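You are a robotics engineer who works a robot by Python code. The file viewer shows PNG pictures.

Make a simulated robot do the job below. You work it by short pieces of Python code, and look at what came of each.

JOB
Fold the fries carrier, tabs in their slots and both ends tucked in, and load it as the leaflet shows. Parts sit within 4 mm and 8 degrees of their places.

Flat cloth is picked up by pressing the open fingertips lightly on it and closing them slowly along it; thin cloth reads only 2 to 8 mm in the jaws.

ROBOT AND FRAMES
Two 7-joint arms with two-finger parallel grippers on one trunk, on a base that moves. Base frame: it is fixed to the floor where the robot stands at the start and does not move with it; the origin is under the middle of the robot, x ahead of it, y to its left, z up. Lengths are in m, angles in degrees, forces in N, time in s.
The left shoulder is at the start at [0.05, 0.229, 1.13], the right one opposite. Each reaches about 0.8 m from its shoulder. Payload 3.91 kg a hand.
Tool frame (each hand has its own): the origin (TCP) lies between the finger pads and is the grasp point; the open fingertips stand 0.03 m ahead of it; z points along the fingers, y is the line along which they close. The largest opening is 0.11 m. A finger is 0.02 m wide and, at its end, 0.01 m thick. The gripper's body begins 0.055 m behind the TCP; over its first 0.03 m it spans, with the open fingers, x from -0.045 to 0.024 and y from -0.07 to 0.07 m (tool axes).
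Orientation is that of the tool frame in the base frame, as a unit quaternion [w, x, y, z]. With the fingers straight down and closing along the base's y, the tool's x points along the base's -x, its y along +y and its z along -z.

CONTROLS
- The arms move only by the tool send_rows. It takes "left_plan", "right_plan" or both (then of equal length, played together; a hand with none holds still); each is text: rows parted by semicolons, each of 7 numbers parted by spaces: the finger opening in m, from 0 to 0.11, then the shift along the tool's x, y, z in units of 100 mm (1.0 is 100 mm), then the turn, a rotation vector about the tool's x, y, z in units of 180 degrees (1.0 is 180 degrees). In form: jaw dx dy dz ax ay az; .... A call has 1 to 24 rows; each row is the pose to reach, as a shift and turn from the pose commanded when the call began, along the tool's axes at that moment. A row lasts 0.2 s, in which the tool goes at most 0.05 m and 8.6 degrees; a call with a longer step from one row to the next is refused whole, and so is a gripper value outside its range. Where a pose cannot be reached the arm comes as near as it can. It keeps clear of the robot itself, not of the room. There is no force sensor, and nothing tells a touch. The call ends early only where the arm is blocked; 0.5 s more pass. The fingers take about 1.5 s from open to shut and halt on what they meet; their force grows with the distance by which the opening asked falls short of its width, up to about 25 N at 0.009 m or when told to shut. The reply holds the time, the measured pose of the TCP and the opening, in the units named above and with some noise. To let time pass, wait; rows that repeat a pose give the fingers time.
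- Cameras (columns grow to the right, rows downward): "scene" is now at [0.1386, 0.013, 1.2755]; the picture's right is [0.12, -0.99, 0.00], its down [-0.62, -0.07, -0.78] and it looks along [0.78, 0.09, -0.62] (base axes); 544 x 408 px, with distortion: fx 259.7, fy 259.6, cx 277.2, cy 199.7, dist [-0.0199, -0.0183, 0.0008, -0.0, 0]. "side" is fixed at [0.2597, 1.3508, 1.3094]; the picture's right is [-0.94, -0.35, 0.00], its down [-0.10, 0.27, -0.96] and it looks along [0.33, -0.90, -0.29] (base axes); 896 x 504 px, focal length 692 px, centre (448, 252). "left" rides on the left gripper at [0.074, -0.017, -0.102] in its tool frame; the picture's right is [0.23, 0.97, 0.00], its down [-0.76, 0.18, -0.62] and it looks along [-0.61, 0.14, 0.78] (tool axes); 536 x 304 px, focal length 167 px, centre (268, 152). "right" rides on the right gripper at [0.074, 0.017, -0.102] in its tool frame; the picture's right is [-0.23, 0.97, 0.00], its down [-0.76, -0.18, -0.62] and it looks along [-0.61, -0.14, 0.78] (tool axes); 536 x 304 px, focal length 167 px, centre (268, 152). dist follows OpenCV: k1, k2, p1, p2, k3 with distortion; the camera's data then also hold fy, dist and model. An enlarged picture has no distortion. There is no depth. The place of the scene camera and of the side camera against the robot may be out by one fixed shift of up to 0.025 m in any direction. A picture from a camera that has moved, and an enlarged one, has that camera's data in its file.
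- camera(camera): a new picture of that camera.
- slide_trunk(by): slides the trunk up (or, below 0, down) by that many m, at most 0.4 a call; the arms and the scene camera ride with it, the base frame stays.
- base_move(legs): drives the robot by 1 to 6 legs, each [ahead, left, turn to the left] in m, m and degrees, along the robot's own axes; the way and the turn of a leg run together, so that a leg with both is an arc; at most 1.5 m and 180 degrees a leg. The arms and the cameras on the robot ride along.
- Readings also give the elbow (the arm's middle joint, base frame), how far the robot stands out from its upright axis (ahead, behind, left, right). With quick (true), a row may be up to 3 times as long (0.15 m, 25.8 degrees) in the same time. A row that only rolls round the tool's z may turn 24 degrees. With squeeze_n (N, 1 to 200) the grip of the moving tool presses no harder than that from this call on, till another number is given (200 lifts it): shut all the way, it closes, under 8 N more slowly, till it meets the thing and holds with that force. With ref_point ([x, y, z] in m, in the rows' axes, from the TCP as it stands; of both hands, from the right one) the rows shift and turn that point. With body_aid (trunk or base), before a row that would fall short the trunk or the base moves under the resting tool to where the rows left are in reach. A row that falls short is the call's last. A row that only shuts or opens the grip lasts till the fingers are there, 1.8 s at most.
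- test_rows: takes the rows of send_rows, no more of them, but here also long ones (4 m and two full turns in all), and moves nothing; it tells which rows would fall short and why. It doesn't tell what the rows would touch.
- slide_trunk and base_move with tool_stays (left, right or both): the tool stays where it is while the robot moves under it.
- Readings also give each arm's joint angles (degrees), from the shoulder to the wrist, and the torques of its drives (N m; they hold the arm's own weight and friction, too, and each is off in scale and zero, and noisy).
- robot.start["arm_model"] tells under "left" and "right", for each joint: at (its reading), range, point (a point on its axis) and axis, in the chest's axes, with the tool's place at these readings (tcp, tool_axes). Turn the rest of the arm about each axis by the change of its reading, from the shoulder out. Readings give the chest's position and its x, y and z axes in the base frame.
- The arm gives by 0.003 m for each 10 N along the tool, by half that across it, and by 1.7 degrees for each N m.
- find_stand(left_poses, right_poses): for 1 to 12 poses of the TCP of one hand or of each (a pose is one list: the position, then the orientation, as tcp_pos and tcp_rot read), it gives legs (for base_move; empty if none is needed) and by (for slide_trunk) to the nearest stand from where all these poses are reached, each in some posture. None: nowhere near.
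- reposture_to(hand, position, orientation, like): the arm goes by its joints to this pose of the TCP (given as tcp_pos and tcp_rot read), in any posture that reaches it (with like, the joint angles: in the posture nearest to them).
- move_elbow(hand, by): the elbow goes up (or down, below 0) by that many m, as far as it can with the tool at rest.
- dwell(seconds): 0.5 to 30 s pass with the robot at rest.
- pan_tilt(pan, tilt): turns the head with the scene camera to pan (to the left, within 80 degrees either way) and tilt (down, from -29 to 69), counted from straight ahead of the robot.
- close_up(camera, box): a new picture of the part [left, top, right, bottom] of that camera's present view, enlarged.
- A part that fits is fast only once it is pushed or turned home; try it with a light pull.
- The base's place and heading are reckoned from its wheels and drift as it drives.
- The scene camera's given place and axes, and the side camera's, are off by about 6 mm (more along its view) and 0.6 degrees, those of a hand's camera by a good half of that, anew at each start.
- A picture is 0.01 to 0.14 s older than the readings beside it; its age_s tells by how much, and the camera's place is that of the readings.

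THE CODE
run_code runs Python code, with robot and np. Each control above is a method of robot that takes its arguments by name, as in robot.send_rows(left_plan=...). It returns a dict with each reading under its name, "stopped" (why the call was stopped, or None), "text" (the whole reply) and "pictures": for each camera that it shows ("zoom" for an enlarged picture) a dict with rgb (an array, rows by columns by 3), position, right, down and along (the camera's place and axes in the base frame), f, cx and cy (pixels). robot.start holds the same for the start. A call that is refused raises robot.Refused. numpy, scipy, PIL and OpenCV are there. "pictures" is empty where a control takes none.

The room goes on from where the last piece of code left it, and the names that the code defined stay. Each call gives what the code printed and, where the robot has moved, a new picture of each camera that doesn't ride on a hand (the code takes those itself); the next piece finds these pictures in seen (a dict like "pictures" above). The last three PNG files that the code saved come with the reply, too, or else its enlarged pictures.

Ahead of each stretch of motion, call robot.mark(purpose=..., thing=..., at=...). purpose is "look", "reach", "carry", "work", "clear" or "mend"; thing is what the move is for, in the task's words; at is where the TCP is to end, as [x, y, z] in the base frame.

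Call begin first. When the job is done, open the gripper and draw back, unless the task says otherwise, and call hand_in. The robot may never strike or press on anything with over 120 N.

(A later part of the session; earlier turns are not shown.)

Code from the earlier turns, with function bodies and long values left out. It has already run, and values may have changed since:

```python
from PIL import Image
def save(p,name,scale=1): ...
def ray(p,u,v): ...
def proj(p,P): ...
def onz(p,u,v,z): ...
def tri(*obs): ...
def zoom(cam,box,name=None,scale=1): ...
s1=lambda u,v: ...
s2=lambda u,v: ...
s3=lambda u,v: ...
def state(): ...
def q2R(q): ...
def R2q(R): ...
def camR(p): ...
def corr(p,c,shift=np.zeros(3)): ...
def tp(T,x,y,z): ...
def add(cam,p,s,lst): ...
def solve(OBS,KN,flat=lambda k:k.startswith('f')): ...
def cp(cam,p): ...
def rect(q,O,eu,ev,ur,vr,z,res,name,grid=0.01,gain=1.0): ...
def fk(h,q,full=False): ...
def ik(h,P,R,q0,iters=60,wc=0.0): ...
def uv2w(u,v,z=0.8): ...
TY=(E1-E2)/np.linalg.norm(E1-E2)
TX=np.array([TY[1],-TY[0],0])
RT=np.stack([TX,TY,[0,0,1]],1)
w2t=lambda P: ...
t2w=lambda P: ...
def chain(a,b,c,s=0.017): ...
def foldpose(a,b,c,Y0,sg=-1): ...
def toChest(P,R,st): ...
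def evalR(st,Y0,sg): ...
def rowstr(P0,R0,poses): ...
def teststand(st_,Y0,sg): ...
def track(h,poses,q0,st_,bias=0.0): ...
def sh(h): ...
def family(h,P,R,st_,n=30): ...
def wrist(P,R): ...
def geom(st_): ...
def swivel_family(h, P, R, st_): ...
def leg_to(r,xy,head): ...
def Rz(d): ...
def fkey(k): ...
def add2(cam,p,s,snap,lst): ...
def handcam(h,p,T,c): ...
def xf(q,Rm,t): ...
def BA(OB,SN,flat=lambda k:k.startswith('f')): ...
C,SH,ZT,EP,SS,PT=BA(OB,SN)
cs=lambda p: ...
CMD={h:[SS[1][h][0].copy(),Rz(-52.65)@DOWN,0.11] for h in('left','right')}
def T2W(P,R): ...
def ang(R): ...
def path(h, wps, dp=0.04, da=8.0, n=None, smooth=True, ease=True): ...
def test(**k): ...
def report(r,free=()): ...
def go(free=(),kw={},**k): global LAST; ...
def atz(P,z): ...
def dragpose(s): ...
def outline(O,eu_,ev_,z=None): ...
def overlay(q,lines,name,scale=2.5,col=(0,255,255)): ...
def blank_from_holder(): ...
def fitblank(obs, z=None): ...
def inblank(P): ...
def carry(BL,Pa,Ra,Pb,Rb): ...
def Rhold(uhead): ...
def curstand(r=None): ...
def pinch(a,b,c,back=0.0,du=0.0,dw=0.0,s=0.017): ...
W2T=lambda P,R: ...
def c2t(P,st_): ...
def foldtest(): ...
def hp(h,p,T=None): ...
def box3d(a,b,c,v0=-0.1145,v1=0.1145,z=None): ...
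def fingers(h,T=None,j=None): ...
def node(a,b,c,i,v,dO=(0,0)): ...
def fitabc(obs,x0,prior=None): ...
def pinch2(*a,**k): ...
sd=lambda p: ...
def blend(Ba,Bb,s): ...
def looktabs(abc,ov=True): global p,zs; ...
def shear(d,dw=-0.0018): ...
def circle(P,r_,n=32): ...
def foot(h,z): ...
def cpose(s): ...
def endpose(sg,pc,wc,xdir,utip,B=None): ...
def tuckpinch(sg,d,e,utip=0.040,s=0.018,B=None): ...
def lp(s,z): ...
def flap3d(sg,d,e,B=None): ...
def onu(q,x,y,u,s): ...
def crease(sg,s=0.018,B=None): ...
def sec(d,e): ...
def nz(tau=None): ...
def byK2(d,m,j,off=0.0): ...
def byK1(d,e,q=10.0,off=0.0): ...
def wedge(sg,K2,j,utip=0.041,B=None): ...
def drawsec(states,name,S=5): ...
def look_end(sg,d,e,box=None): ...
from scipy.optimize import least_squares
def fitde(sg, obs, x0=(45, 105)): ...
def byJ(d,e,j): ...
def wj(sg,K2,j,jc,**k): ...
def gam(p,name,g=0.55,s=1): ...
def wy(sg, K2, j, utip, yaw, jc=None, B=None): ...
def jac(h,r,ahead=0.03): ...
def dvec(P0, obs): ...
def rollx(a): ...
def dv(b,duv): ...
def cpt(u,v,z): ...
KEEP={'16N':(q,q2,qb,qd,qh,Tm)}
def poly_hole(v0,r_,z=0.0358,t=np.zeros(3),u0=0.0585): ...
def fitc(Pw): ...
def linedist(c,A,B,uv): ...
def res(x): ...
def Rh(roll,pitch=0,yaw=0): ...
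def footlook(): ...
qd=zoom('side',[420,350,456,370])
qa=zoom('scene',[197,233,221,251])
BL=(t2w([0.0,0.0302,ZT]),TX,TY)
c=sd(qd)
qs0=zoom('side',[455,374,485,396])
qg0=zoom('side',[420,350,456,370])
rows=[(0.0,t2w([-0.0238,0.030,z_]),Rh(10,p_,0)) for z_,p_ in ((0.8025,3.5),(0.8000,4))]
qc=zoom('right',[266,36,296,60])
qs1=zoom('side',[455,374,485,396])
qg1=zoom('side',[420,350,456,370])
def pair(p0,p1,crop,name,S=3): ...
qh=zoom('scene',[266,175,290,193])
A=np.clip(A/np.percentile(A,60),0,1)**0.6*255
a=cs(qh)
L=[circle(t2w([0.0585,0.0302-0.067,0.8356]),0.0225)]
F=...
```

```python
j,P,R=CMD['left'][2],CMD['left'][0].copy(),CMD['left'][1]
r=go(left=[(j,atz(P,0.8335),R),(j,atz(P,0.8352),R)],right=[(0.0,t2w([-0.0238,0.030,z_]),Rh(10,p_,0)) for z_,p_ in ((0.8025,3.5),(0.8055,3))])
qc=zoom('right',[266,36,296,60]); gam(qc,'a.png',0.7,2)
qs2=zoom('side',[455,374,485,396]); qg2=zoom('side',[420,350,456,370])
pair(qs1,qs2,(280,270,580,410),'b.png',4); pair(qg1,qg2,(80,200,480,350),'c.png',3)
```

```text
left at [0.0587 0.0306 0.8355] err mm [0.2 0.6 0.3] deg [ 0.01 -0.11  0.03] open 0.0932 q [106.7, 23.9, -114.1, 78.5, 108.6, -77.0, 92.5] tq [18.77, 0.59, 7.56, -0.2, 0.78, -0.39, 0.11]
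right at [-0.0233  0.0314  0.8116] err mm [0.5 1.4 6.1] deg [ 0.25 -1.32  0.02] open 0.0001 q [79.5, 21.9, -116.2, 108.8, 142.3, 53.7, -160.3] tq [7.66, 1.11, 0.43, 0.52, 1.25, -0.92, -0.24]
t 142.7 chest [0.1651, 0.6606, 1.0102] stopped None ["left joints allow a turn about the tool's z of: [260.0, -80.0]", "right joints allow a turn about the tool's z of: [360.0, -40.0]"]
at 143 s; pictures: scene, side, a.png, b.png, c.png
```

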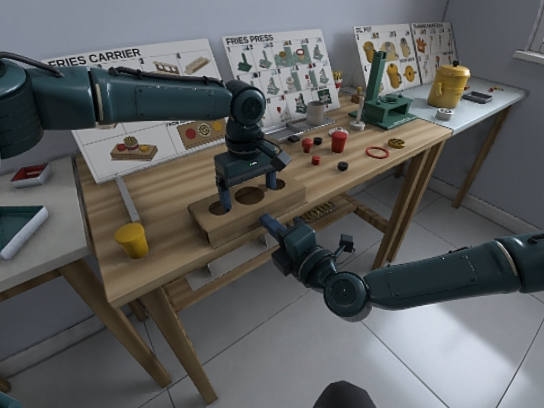

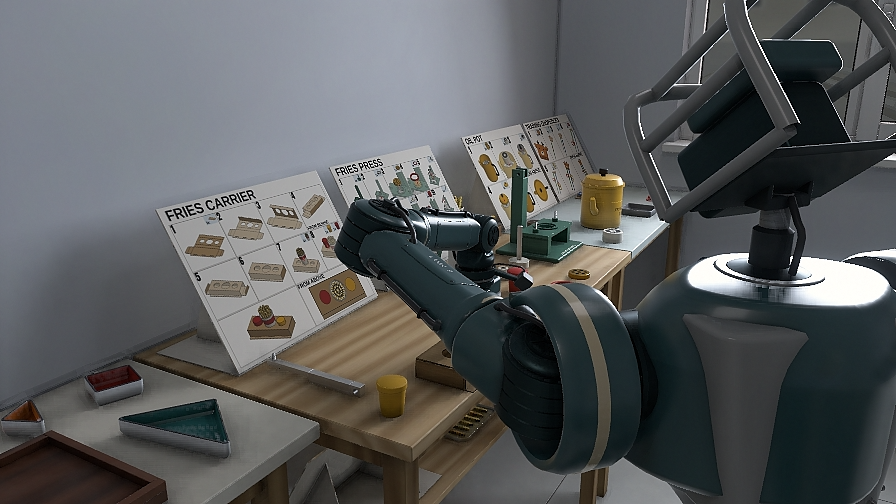

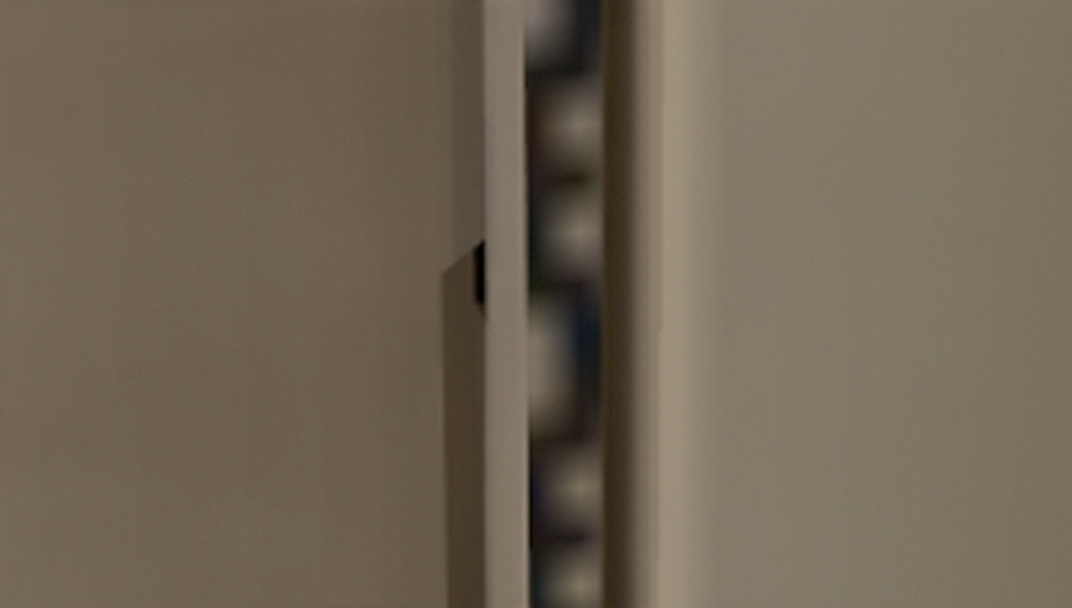

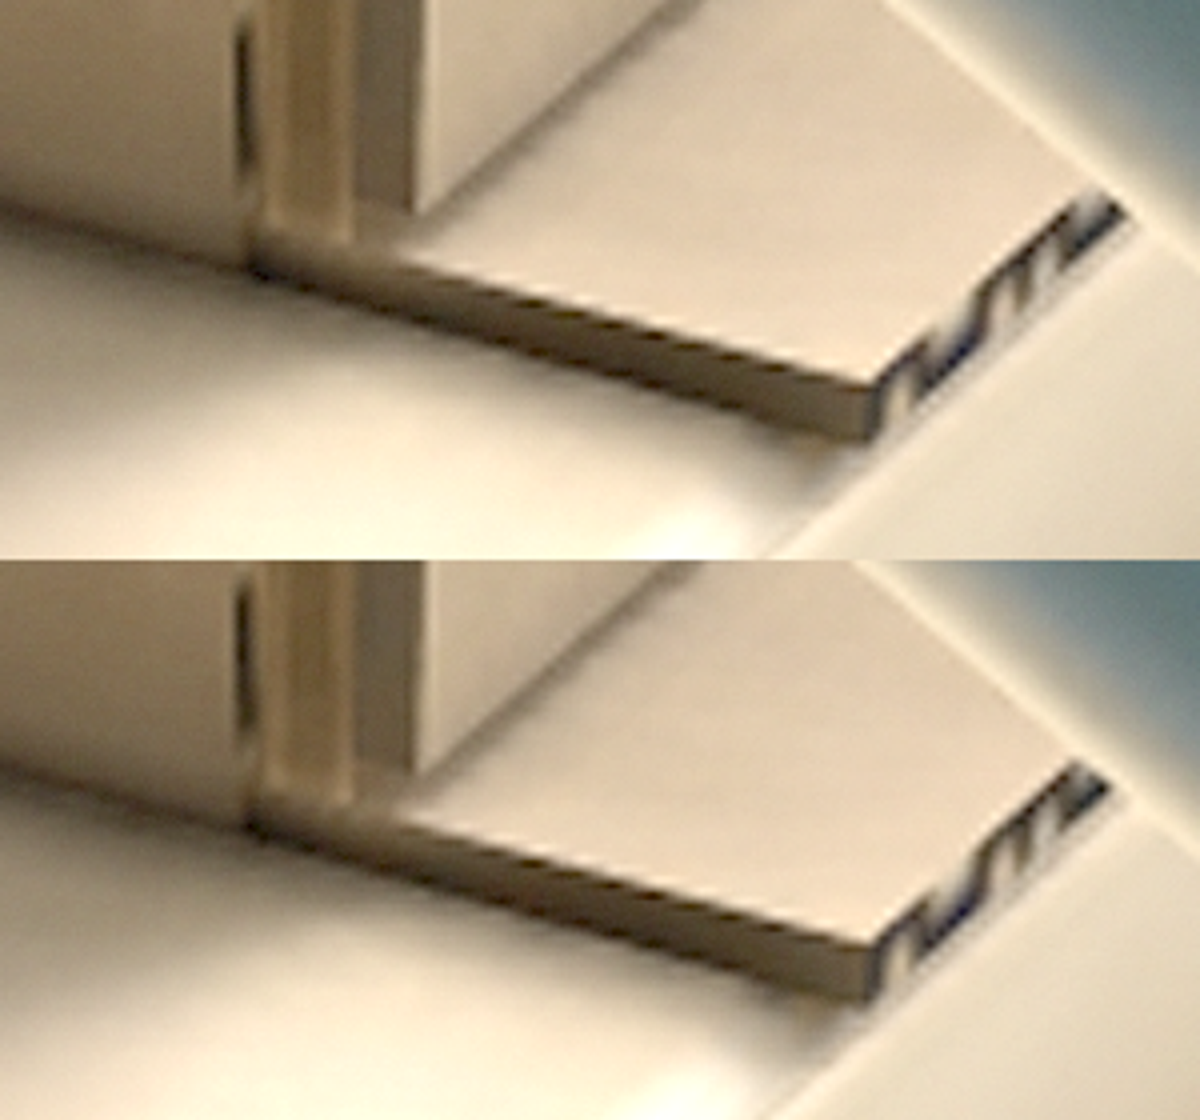

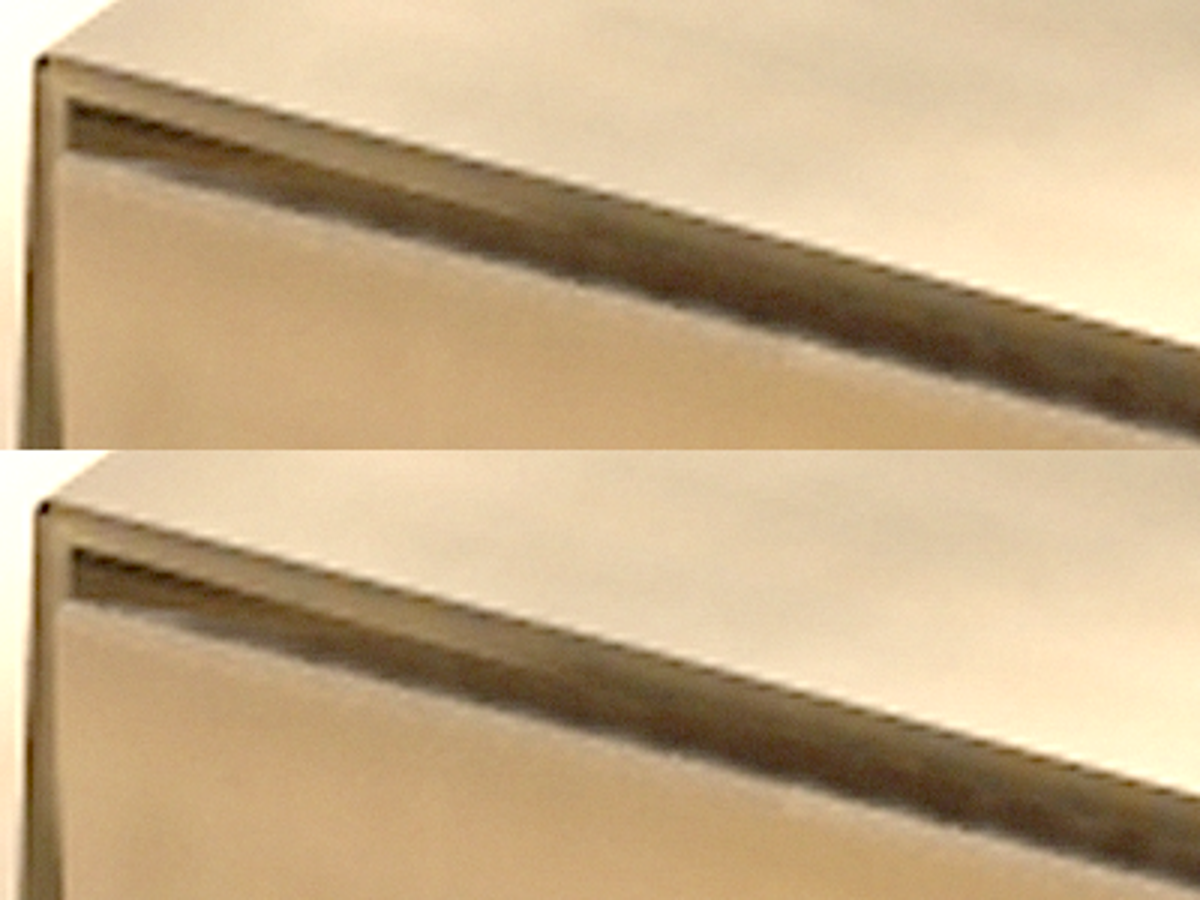

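```python
jf_,Pf,Rf=wy(-1,(-8,25),20,0.05,8); tf=w2t(Pf); print(tf)
Rr=[(j_,t2w(p_),Rh(*o)) for j_,p_,o in ((0.0,(-0.0238,0.030,0.812),(10,3,0)),(0.0,(-0.027,0.028,0.820),(10,3,0)),(0.0,(-0.036,0.015,0.826),(11,2.5,0)),(0.006,(-0.040,-0.015,0.830),(13,2,1)),(0.013,(-0.041,-0.050,0.834),(15,1,2)),(0.02,(-0.040,-0.082,0.837),(17,0.5,4)),(0.02,(-0.032,-0.102,0.8385),(19,0,6)),(0.02,(-0.012,-0.107,0.8387),(20,0,7.5)),(0.02,(0.010,-0.1045,0.8387),(20,0,8)))]+[(jf_,Pf,Rf)]
print(test(right=Rr))
robot.mark(purpose='look',thing='right tuck of the fries carrier',at=[float(x) for x in Pf])
r=go(right=Rr)
qs3=zoom('side',[455,374,485,396]); pair(qs2,qs3,(280,270,580,410),'b.png',4)
q2=zoom('right',[215,70,335,200]); gam(q2,'a.png',0.6,2.5)
qz=zoom('right',[268,160,298,182]); gam(qz,'c.png',0.4,2)
```

```text
[ 0.0211 -0.1024  0.8387]
every row is in reach
left at [0.0583 0.0307 0.8349] err mm [-0.2  0.7 -0.3] deg [-0.01  0.11  0.15] open 0.0932 q [106.7, 24.2, -114.0, 78.9, 108.7, -76.9, 92.6] tq [18.83, 0.24, 7.13, -0.58, 0.15, 0.12, -0.05]
right at [ 0.023  -0.1044  0.8382] err mm [ 1.9 -2.  -0.5] deg [ 0.21 -0.1   0.06] open 0.02 q [82.9, 29.0, -111.7, 85.8, 103.0, 26.5, -125.9] tq [14.79, 0.83, 6.42, 1.47, -0.18, 0.9, -0.14]
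t 145.1 chest [0.1638, 0.66, 1.0114] stopped None ["right joints allow a turn about the tool's z of: [300.0, -50.0]"]
at 145 s; pictures: scene, side, b.png, a.png, c.png
```

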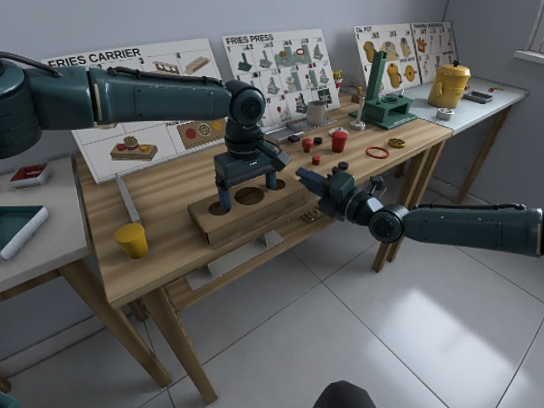

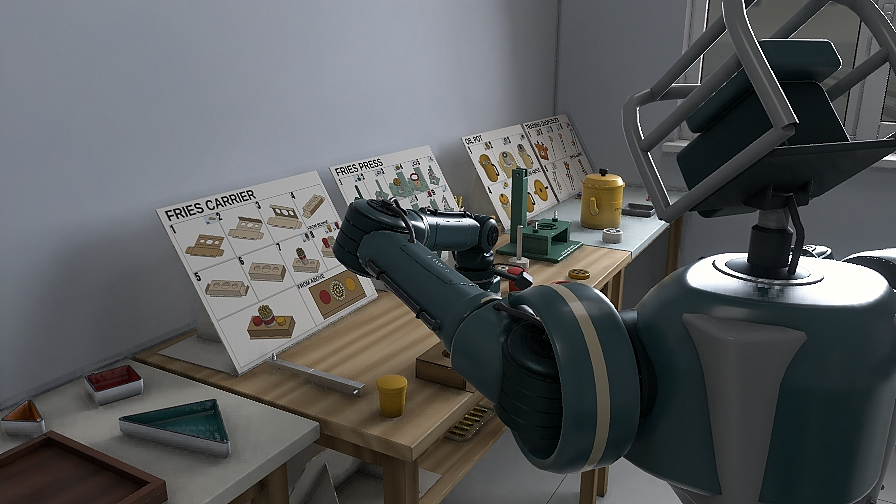

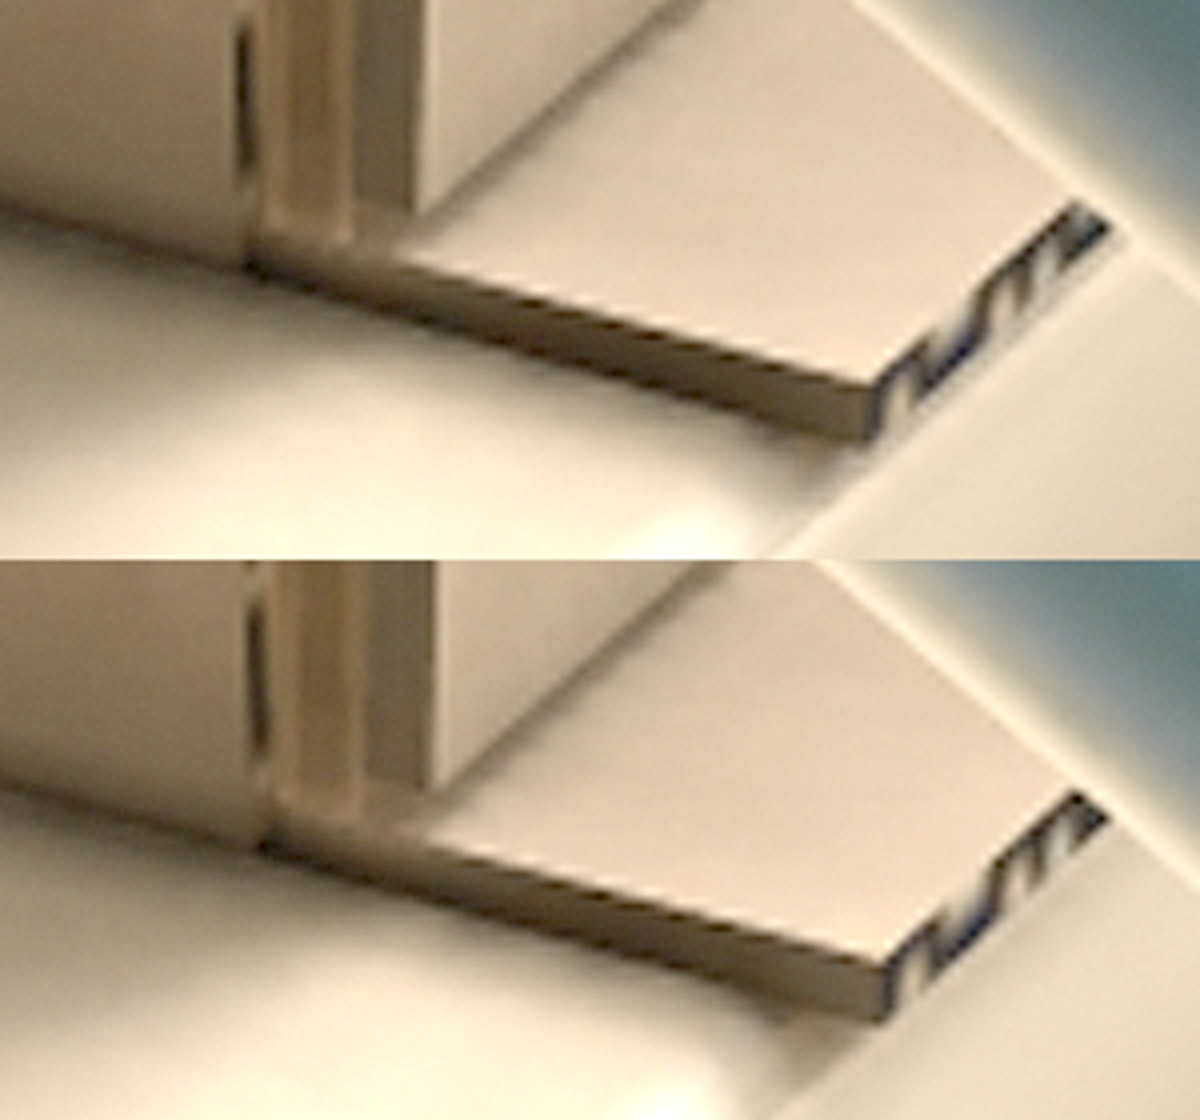

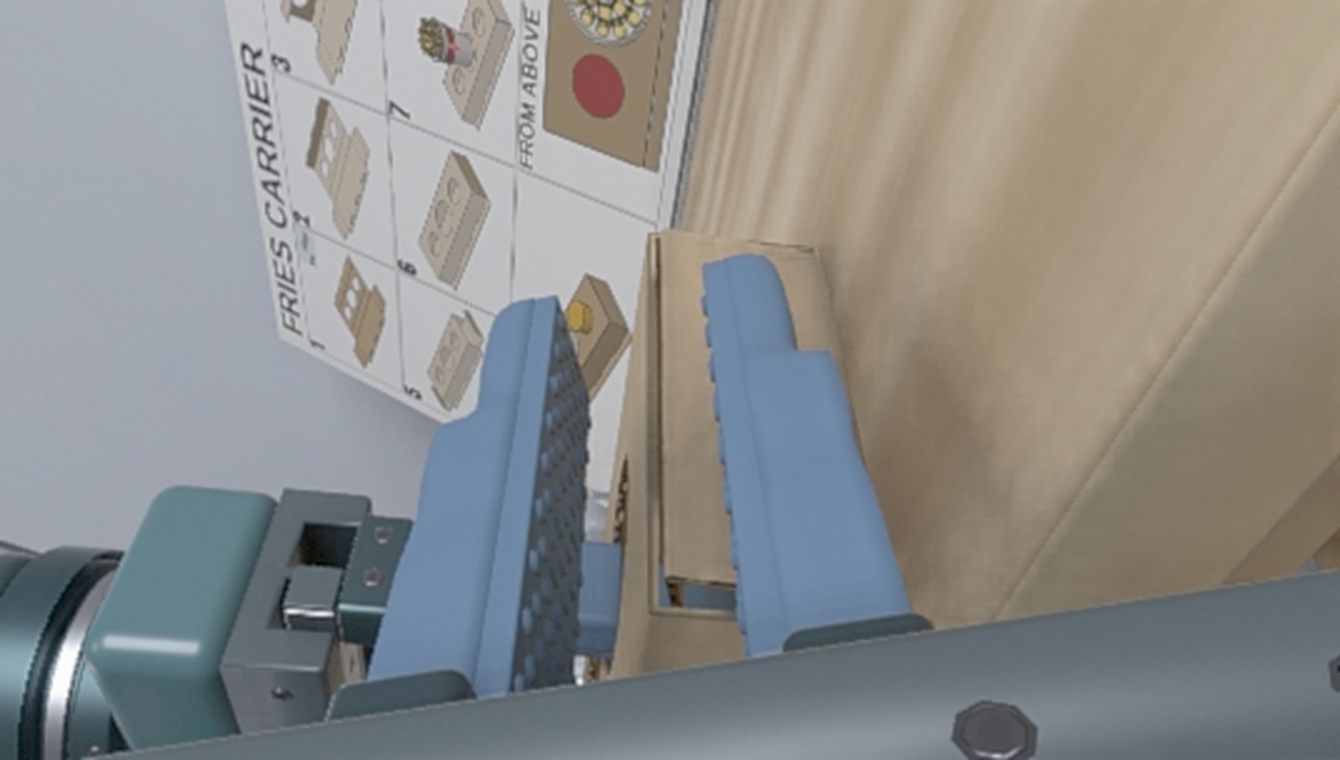

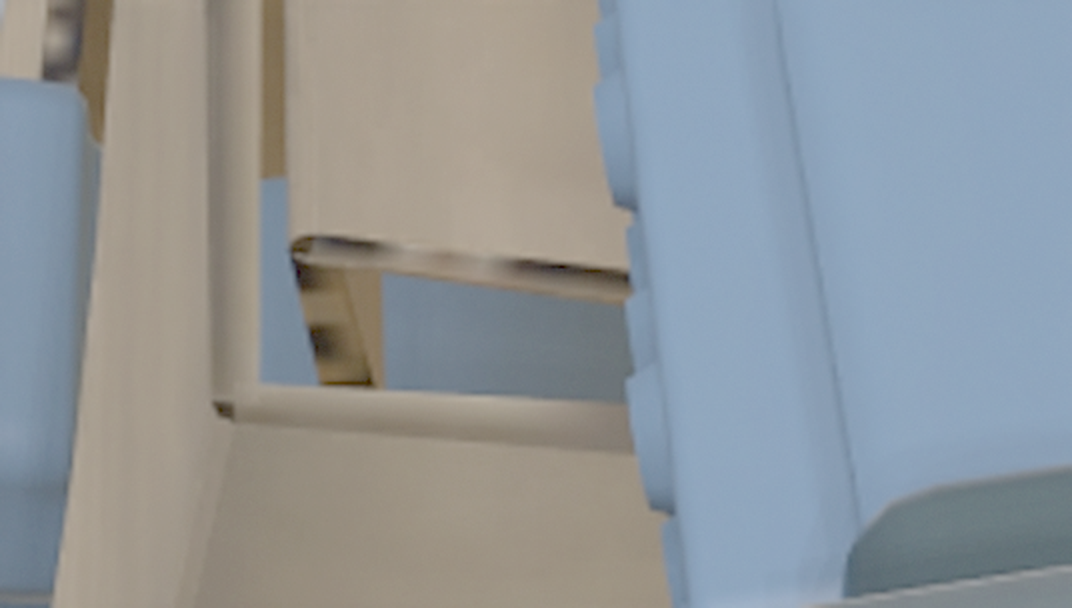

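```python
qb=zoom('right',[245,95,295,135]); gam(qb,'a.png',0.6,2)
qc=zoom('right',[258,102,288,126]); gam(qc,'b.png',0.6,2)
KEEP['up']=(q2,qz,qb,qc,(CMD['right'][0].copy(),CMD['right'][1].copy()))
```

```text
at 145 s; pictures: a.png, b.png
```

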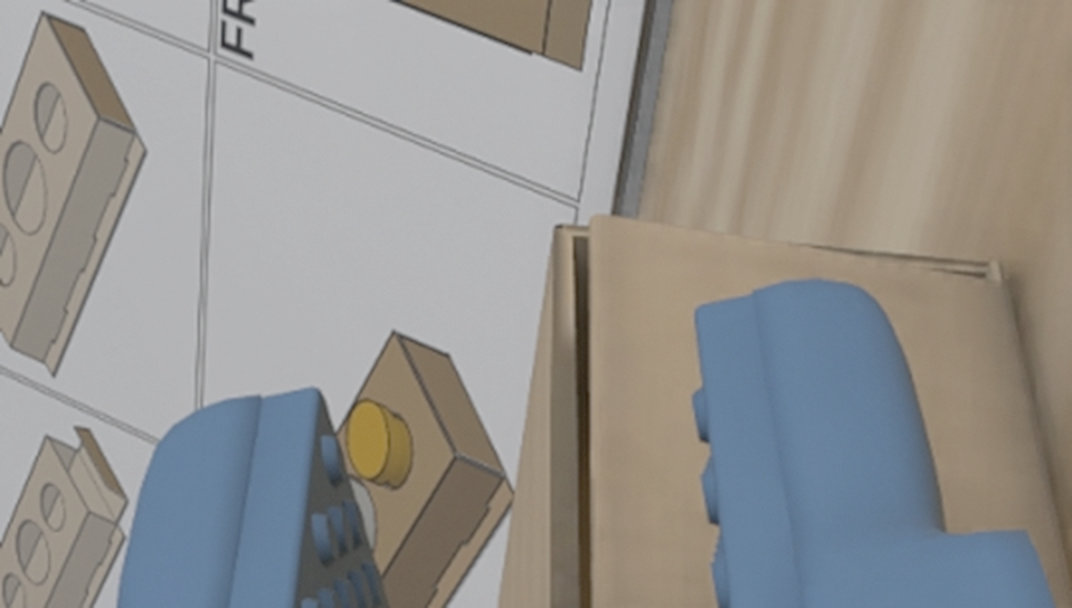

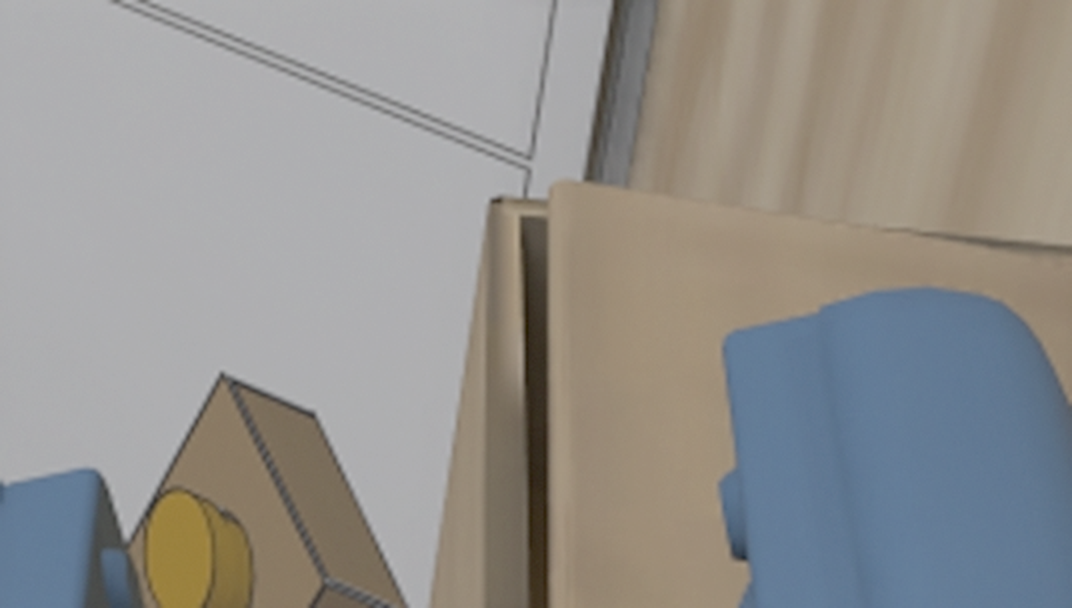

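```python
T=(CMD['right'][0],CMD['right'][1])
def fitend(qb,qz,T,box_c,E_far,E_near,tipx,edge):
    bq=hp('right',qb,T); bd=hp('right',qz,T); O,e_u,e_v=BL
    cpt=lambda u,v,z: atz(O,0.800)+u*e_u+v*e_v+[0,0,z]
    def res(x):
        t=RT@x[:3]/1000; F=flap3d(-1,x[3],x[4])[0]+t
        return np.concatenate([proj(bq,np.array([cpt(0.1045,-0.1145,0.0352)+t]))[0]-np.array(box_c)/2,
           proj(bq,np.array([F[4]-0.0007*e_v+[0,0,0.0005]]))[0]-np.array(E_far)/2, 0.5*(proj(bd,F[[1]])[0]-np.array(E_near)/2),
           [0.5*linedist(bd,F[2]-[0,0,0.0008],F[3]-[0,0,0.0008],tipx),0.5*linedist(bd,F[1],F[2],edge)]])
    s=least_squares(res,[0,0,0,87,105]); print('t,d,e',s.x.round(1),'res',s.fun.round(1)); return s.x
x=fitend(qb,qz,T,(556,226),(592,215),(315,252),(384,330),(346,384))
```

```text
t,d,e [  0.8   2.7   0.5  86.7 107. ] res [ 1.   0.2  0.6 -0.3 -1.3  0.2  0.5  0.7]
at 145 s; pictures: none, as the robot has not moved
```

```python
rows=[wy(-1,(p_,25),20,0.05,y_) for p_,y_ in ((-3.5,6),(0.5,3.5),(3.5,2),(6.5,2),(9,2),(11,2))]
robot.mark(purpose='work',thing='right end flap of the fries carrier',at=[float(x) for x in wy(-1,(2,25),20,0.05,2)[1]])
r=go(right=rows)
q2=zoom('right',[215,70,335,200]); gam(q2,'a.png',0.6,2.5)
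qb=zoom('right',[245,85,295,125]); gam(qb,'b.png',0.6,2)
qz=zoom('right',[268,152,298,174]); gam(qz,'c.png',0.4,2)
```

```text
left at [0.0583 0.0339 0.8351] err mm [-0.2  3.9 -0.1] deg [ 0.22  0.13 -0.32] open 0.0932 q [106.8, 24.6, -114.0, 79.3, 108.6, -77.0, 92.2] tq [19.81, -1.09, 9.25, -1.77, 0.12, 1.21, 0.29]
right at [ 0.0216 -0.0859  0.8388] err mm [ 1.4 -5.6  0.1] deg [-0.09 -0.05 -0.71] open 0.0204 q [83.6, 27.4, -113.1, 91.7, 126.5, 33.8, -148.5] tq [12.64, -5.39, 5.95, 5.91, -1.26, -0.41, -0.03]
t 146.5 chest [0.1638, 0.6601, 1.0114] stopped None ["right joints allow a turn about the tool's z of: [360.0, -40.0]"]
at 147 s; pictures: scene, side, a.png, b.png, c.png
```

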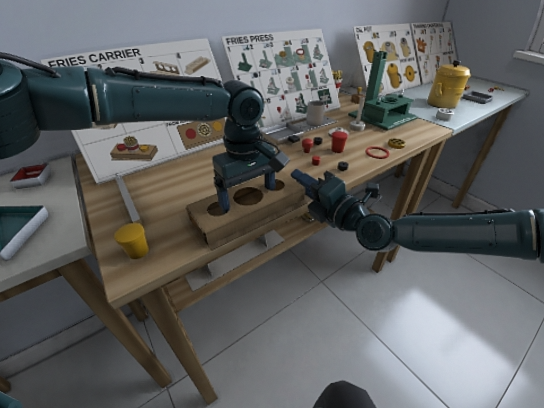

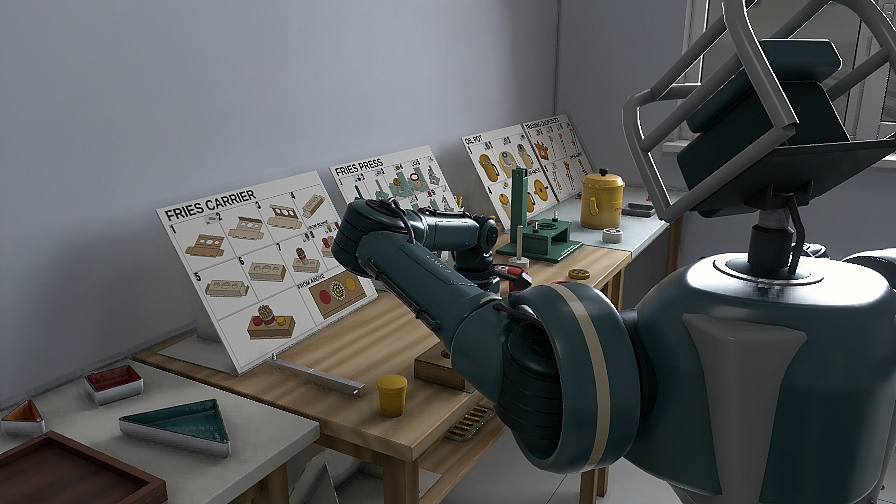

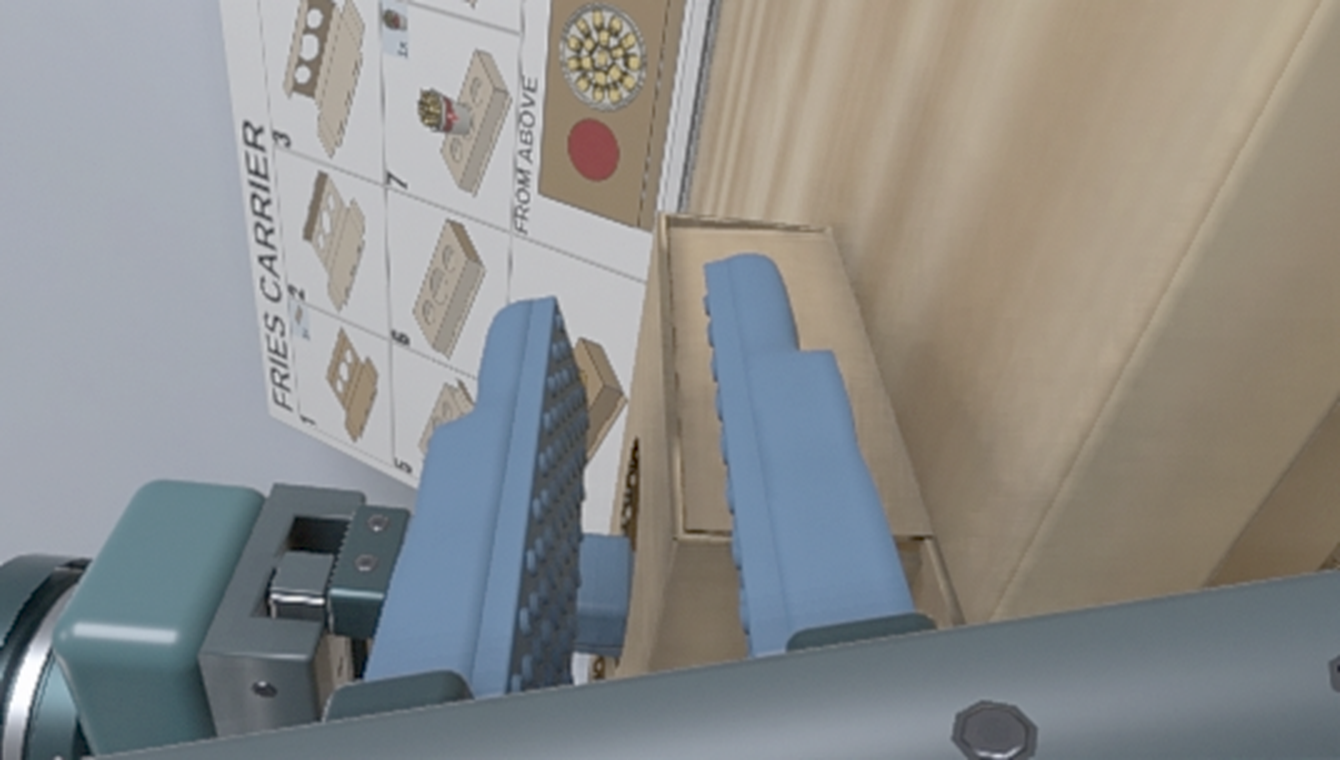

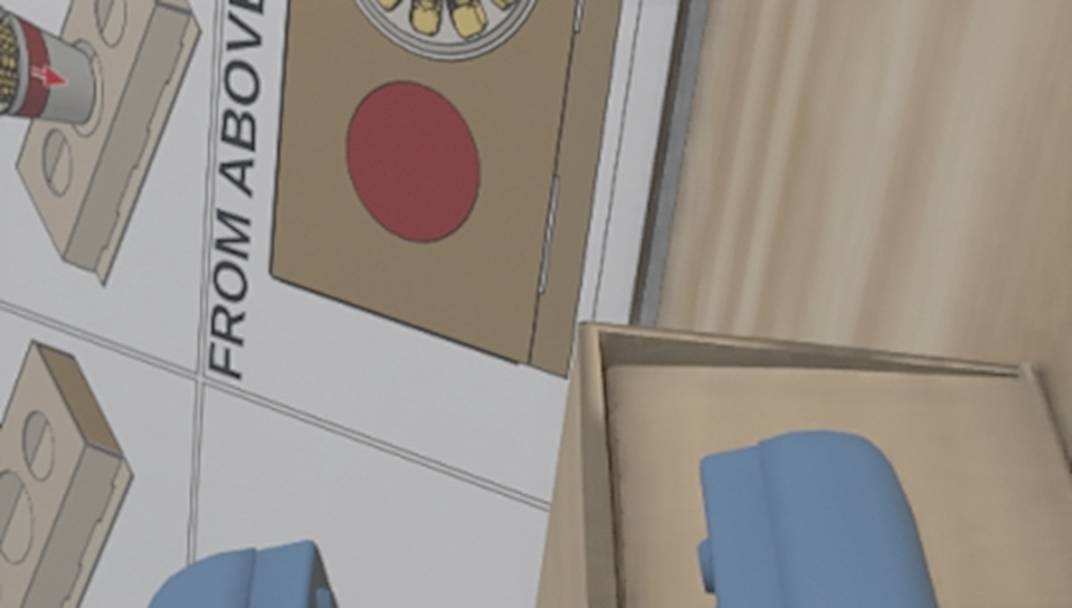

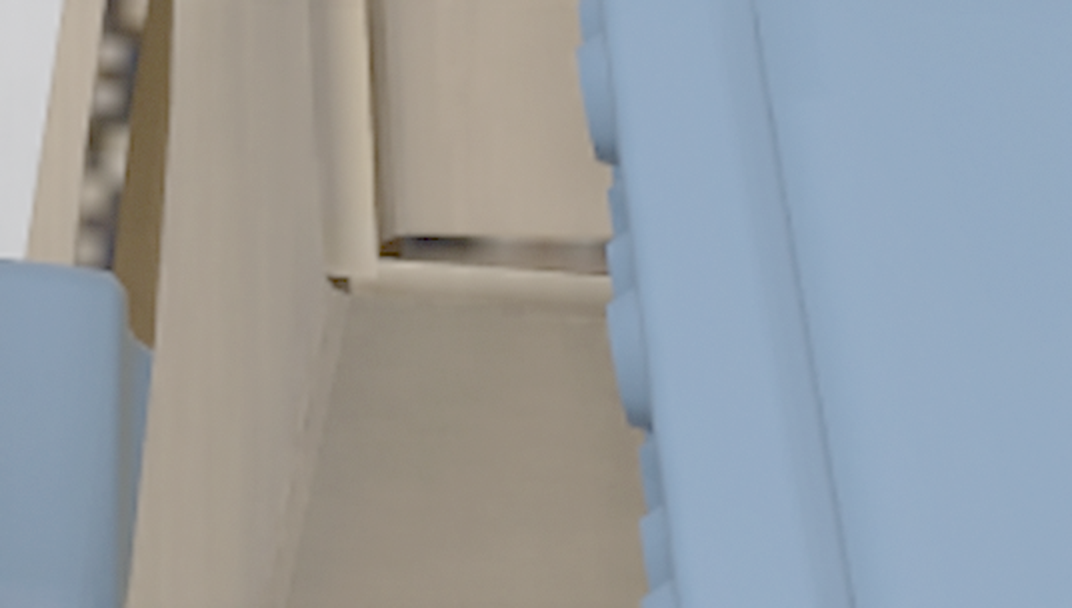

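```python
KEEP['in']=(q2,qz,qb)
rows=[wy(-1,(p_,25),20,0.05,y_) for p_,y_ in ((7,2),(3.5,2.5),(0.5,4),(-4,6),(-8,8))]
robot.mark(purpose='clear',thing='right end flap of the fries carrier',at=[float(x) for x in rows[-1][1]])
r=go(right=rows)
q2=zoom('right',[215,70,335,200]); gam(q2,'a.png',0.6,2.5)
qb=zoom('right',[245,95,295,135]); gam(qb,'b.png',0.6,2)
qz=zoom('right',[268,160,298,182]); gam(qz,'c.png',0.4,2)
```

```text
left at [0.058  0.0313 0.8356] err mm [-0.5  1.3  0.4] deg [-0.12  0.1   0.03] open 0.0932 q [106.7, 24.2, -114.0, 78.9, 108.7, -76.9, 92.6] tq [18.92, -0.25, 7.12, -1.31, 0.27, -0.05, 0.04]
right at [ 0.0237 -0.1029  0.839 ] err mm [ 2.6 -0.5  0.3] deg [-0.27 -0.09 -0.18] open 0.0198 q [81.9, 29.3, -110.1, 86.2, 103.7, 25.8, -128.1] tq [15.71, 0.44, 6.46, 1.42, -0.35, 0.77, -0.06]
t 148.1 chest [0.1638, 0.66, 1.0114] stopped None ["right joints allow a turn about the tool's z of: [360.0, -60.0]"]
at 148 s; pictures: scene, side, a.png, b.png, c.png
```

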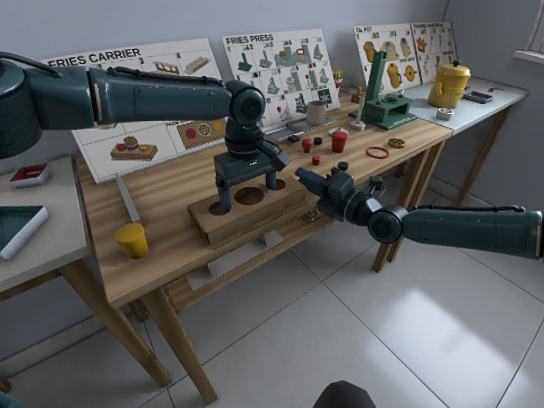

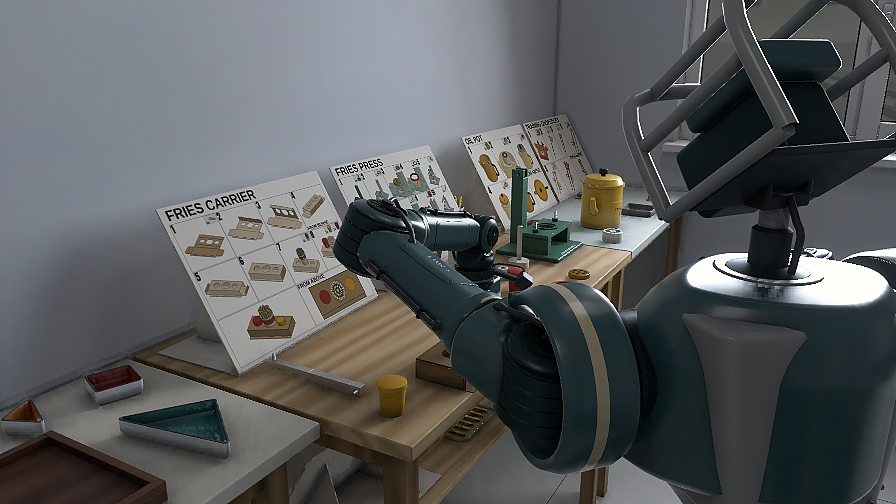

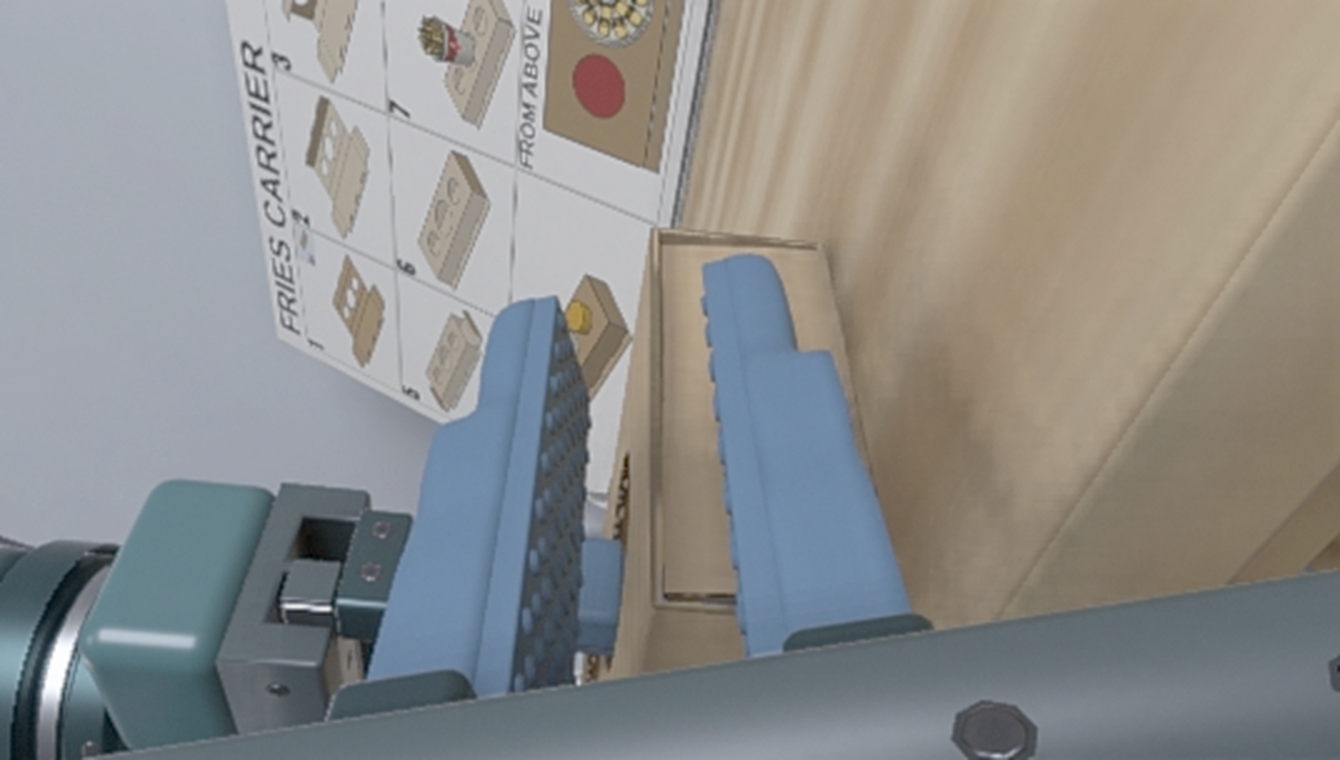

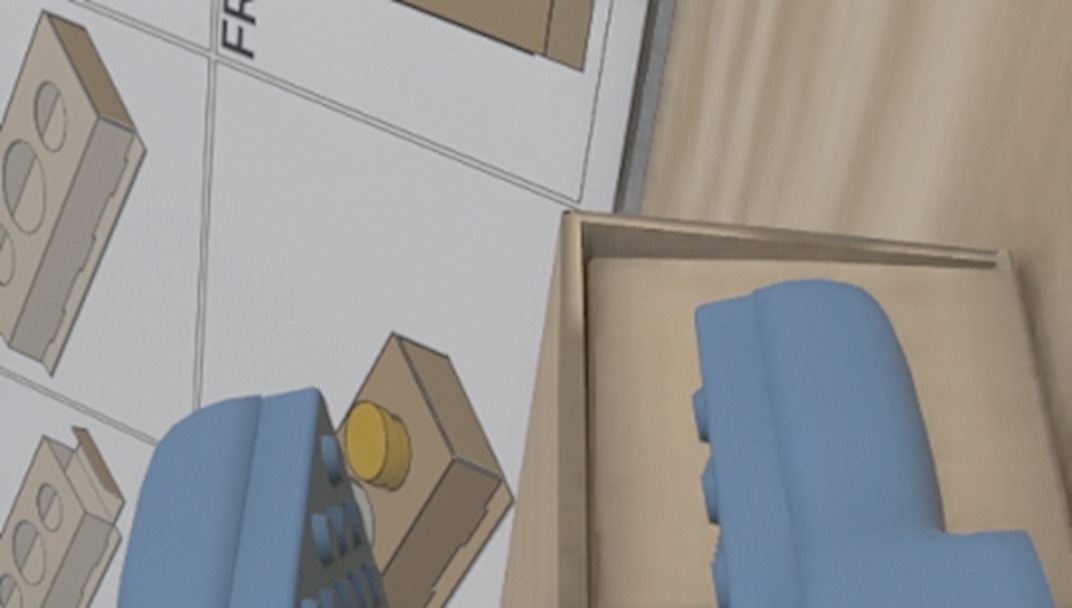

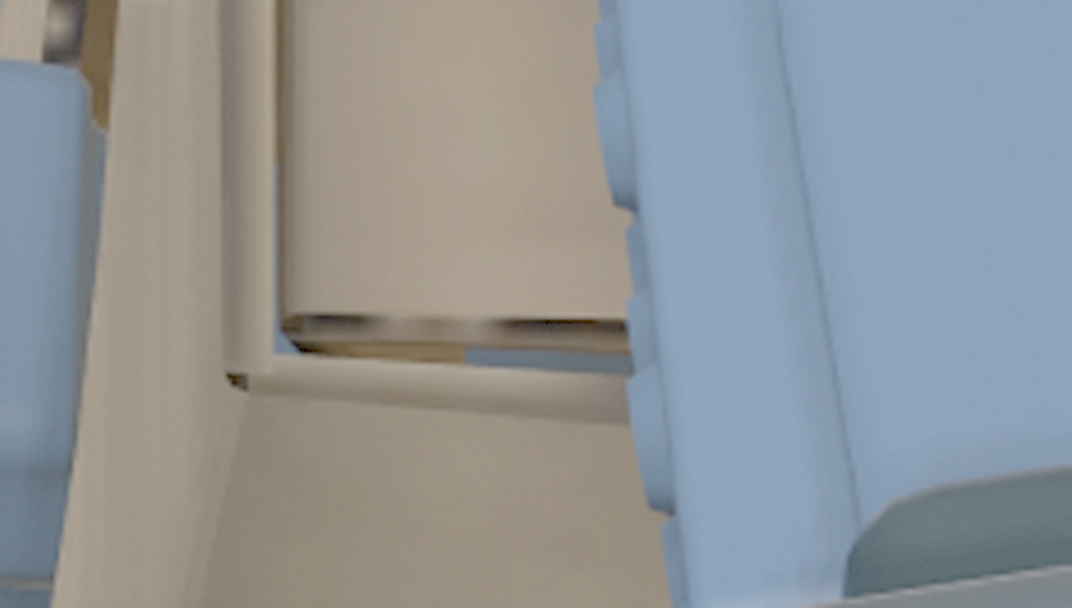

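```python
T=(CMD['right'][0],CMD['right'][1])
x=fitend(qb,qz,T,(566,210),(590,258),(305,332),(465,356),(320,352))
qw=zoom('scene',[185,150,335,262]); a=cs(qw)
TL=(CMD['left'][0],CMD['left'][1])
Ls=[]
for z_ in (0.03,0.01,-0.03,-0.04,-0.055):
    for s_ in (1,-1): Ls.append(np.array([tp(TL,x_,s_*y_,z_) for x_,y_ in ((0.01,0.0466),(0.01,0.0626),(-0.01,0.0626),(-0.01,0.0466),(0.01,0.0466))]))
overlay(a,Ls+box3d(90,90,90),'a.png',2.4)
qf=zoom('right',[225,100,345,200]); b=hp('right',qf)
Ls=[np.array([tp(T,0.01,s_*(0.0099+y_),z_) for y_,z_ in ((0,-0.04),(0,0.03),(0.01,0.03),(0.01,0.01),(0.016,0.01),(0.016,-0.04))]) for s_ in (1,-1)]
overlay(b,Ls,'b.png',2.4)
```

```text
t,d,e [  0.7   1.2   0.2  96.4 106.2] res [-0.9 -0.   0.7  0.1 -0.1  0.3  0.   0.5]
at 148 s; pictures: a.png, b.png
```

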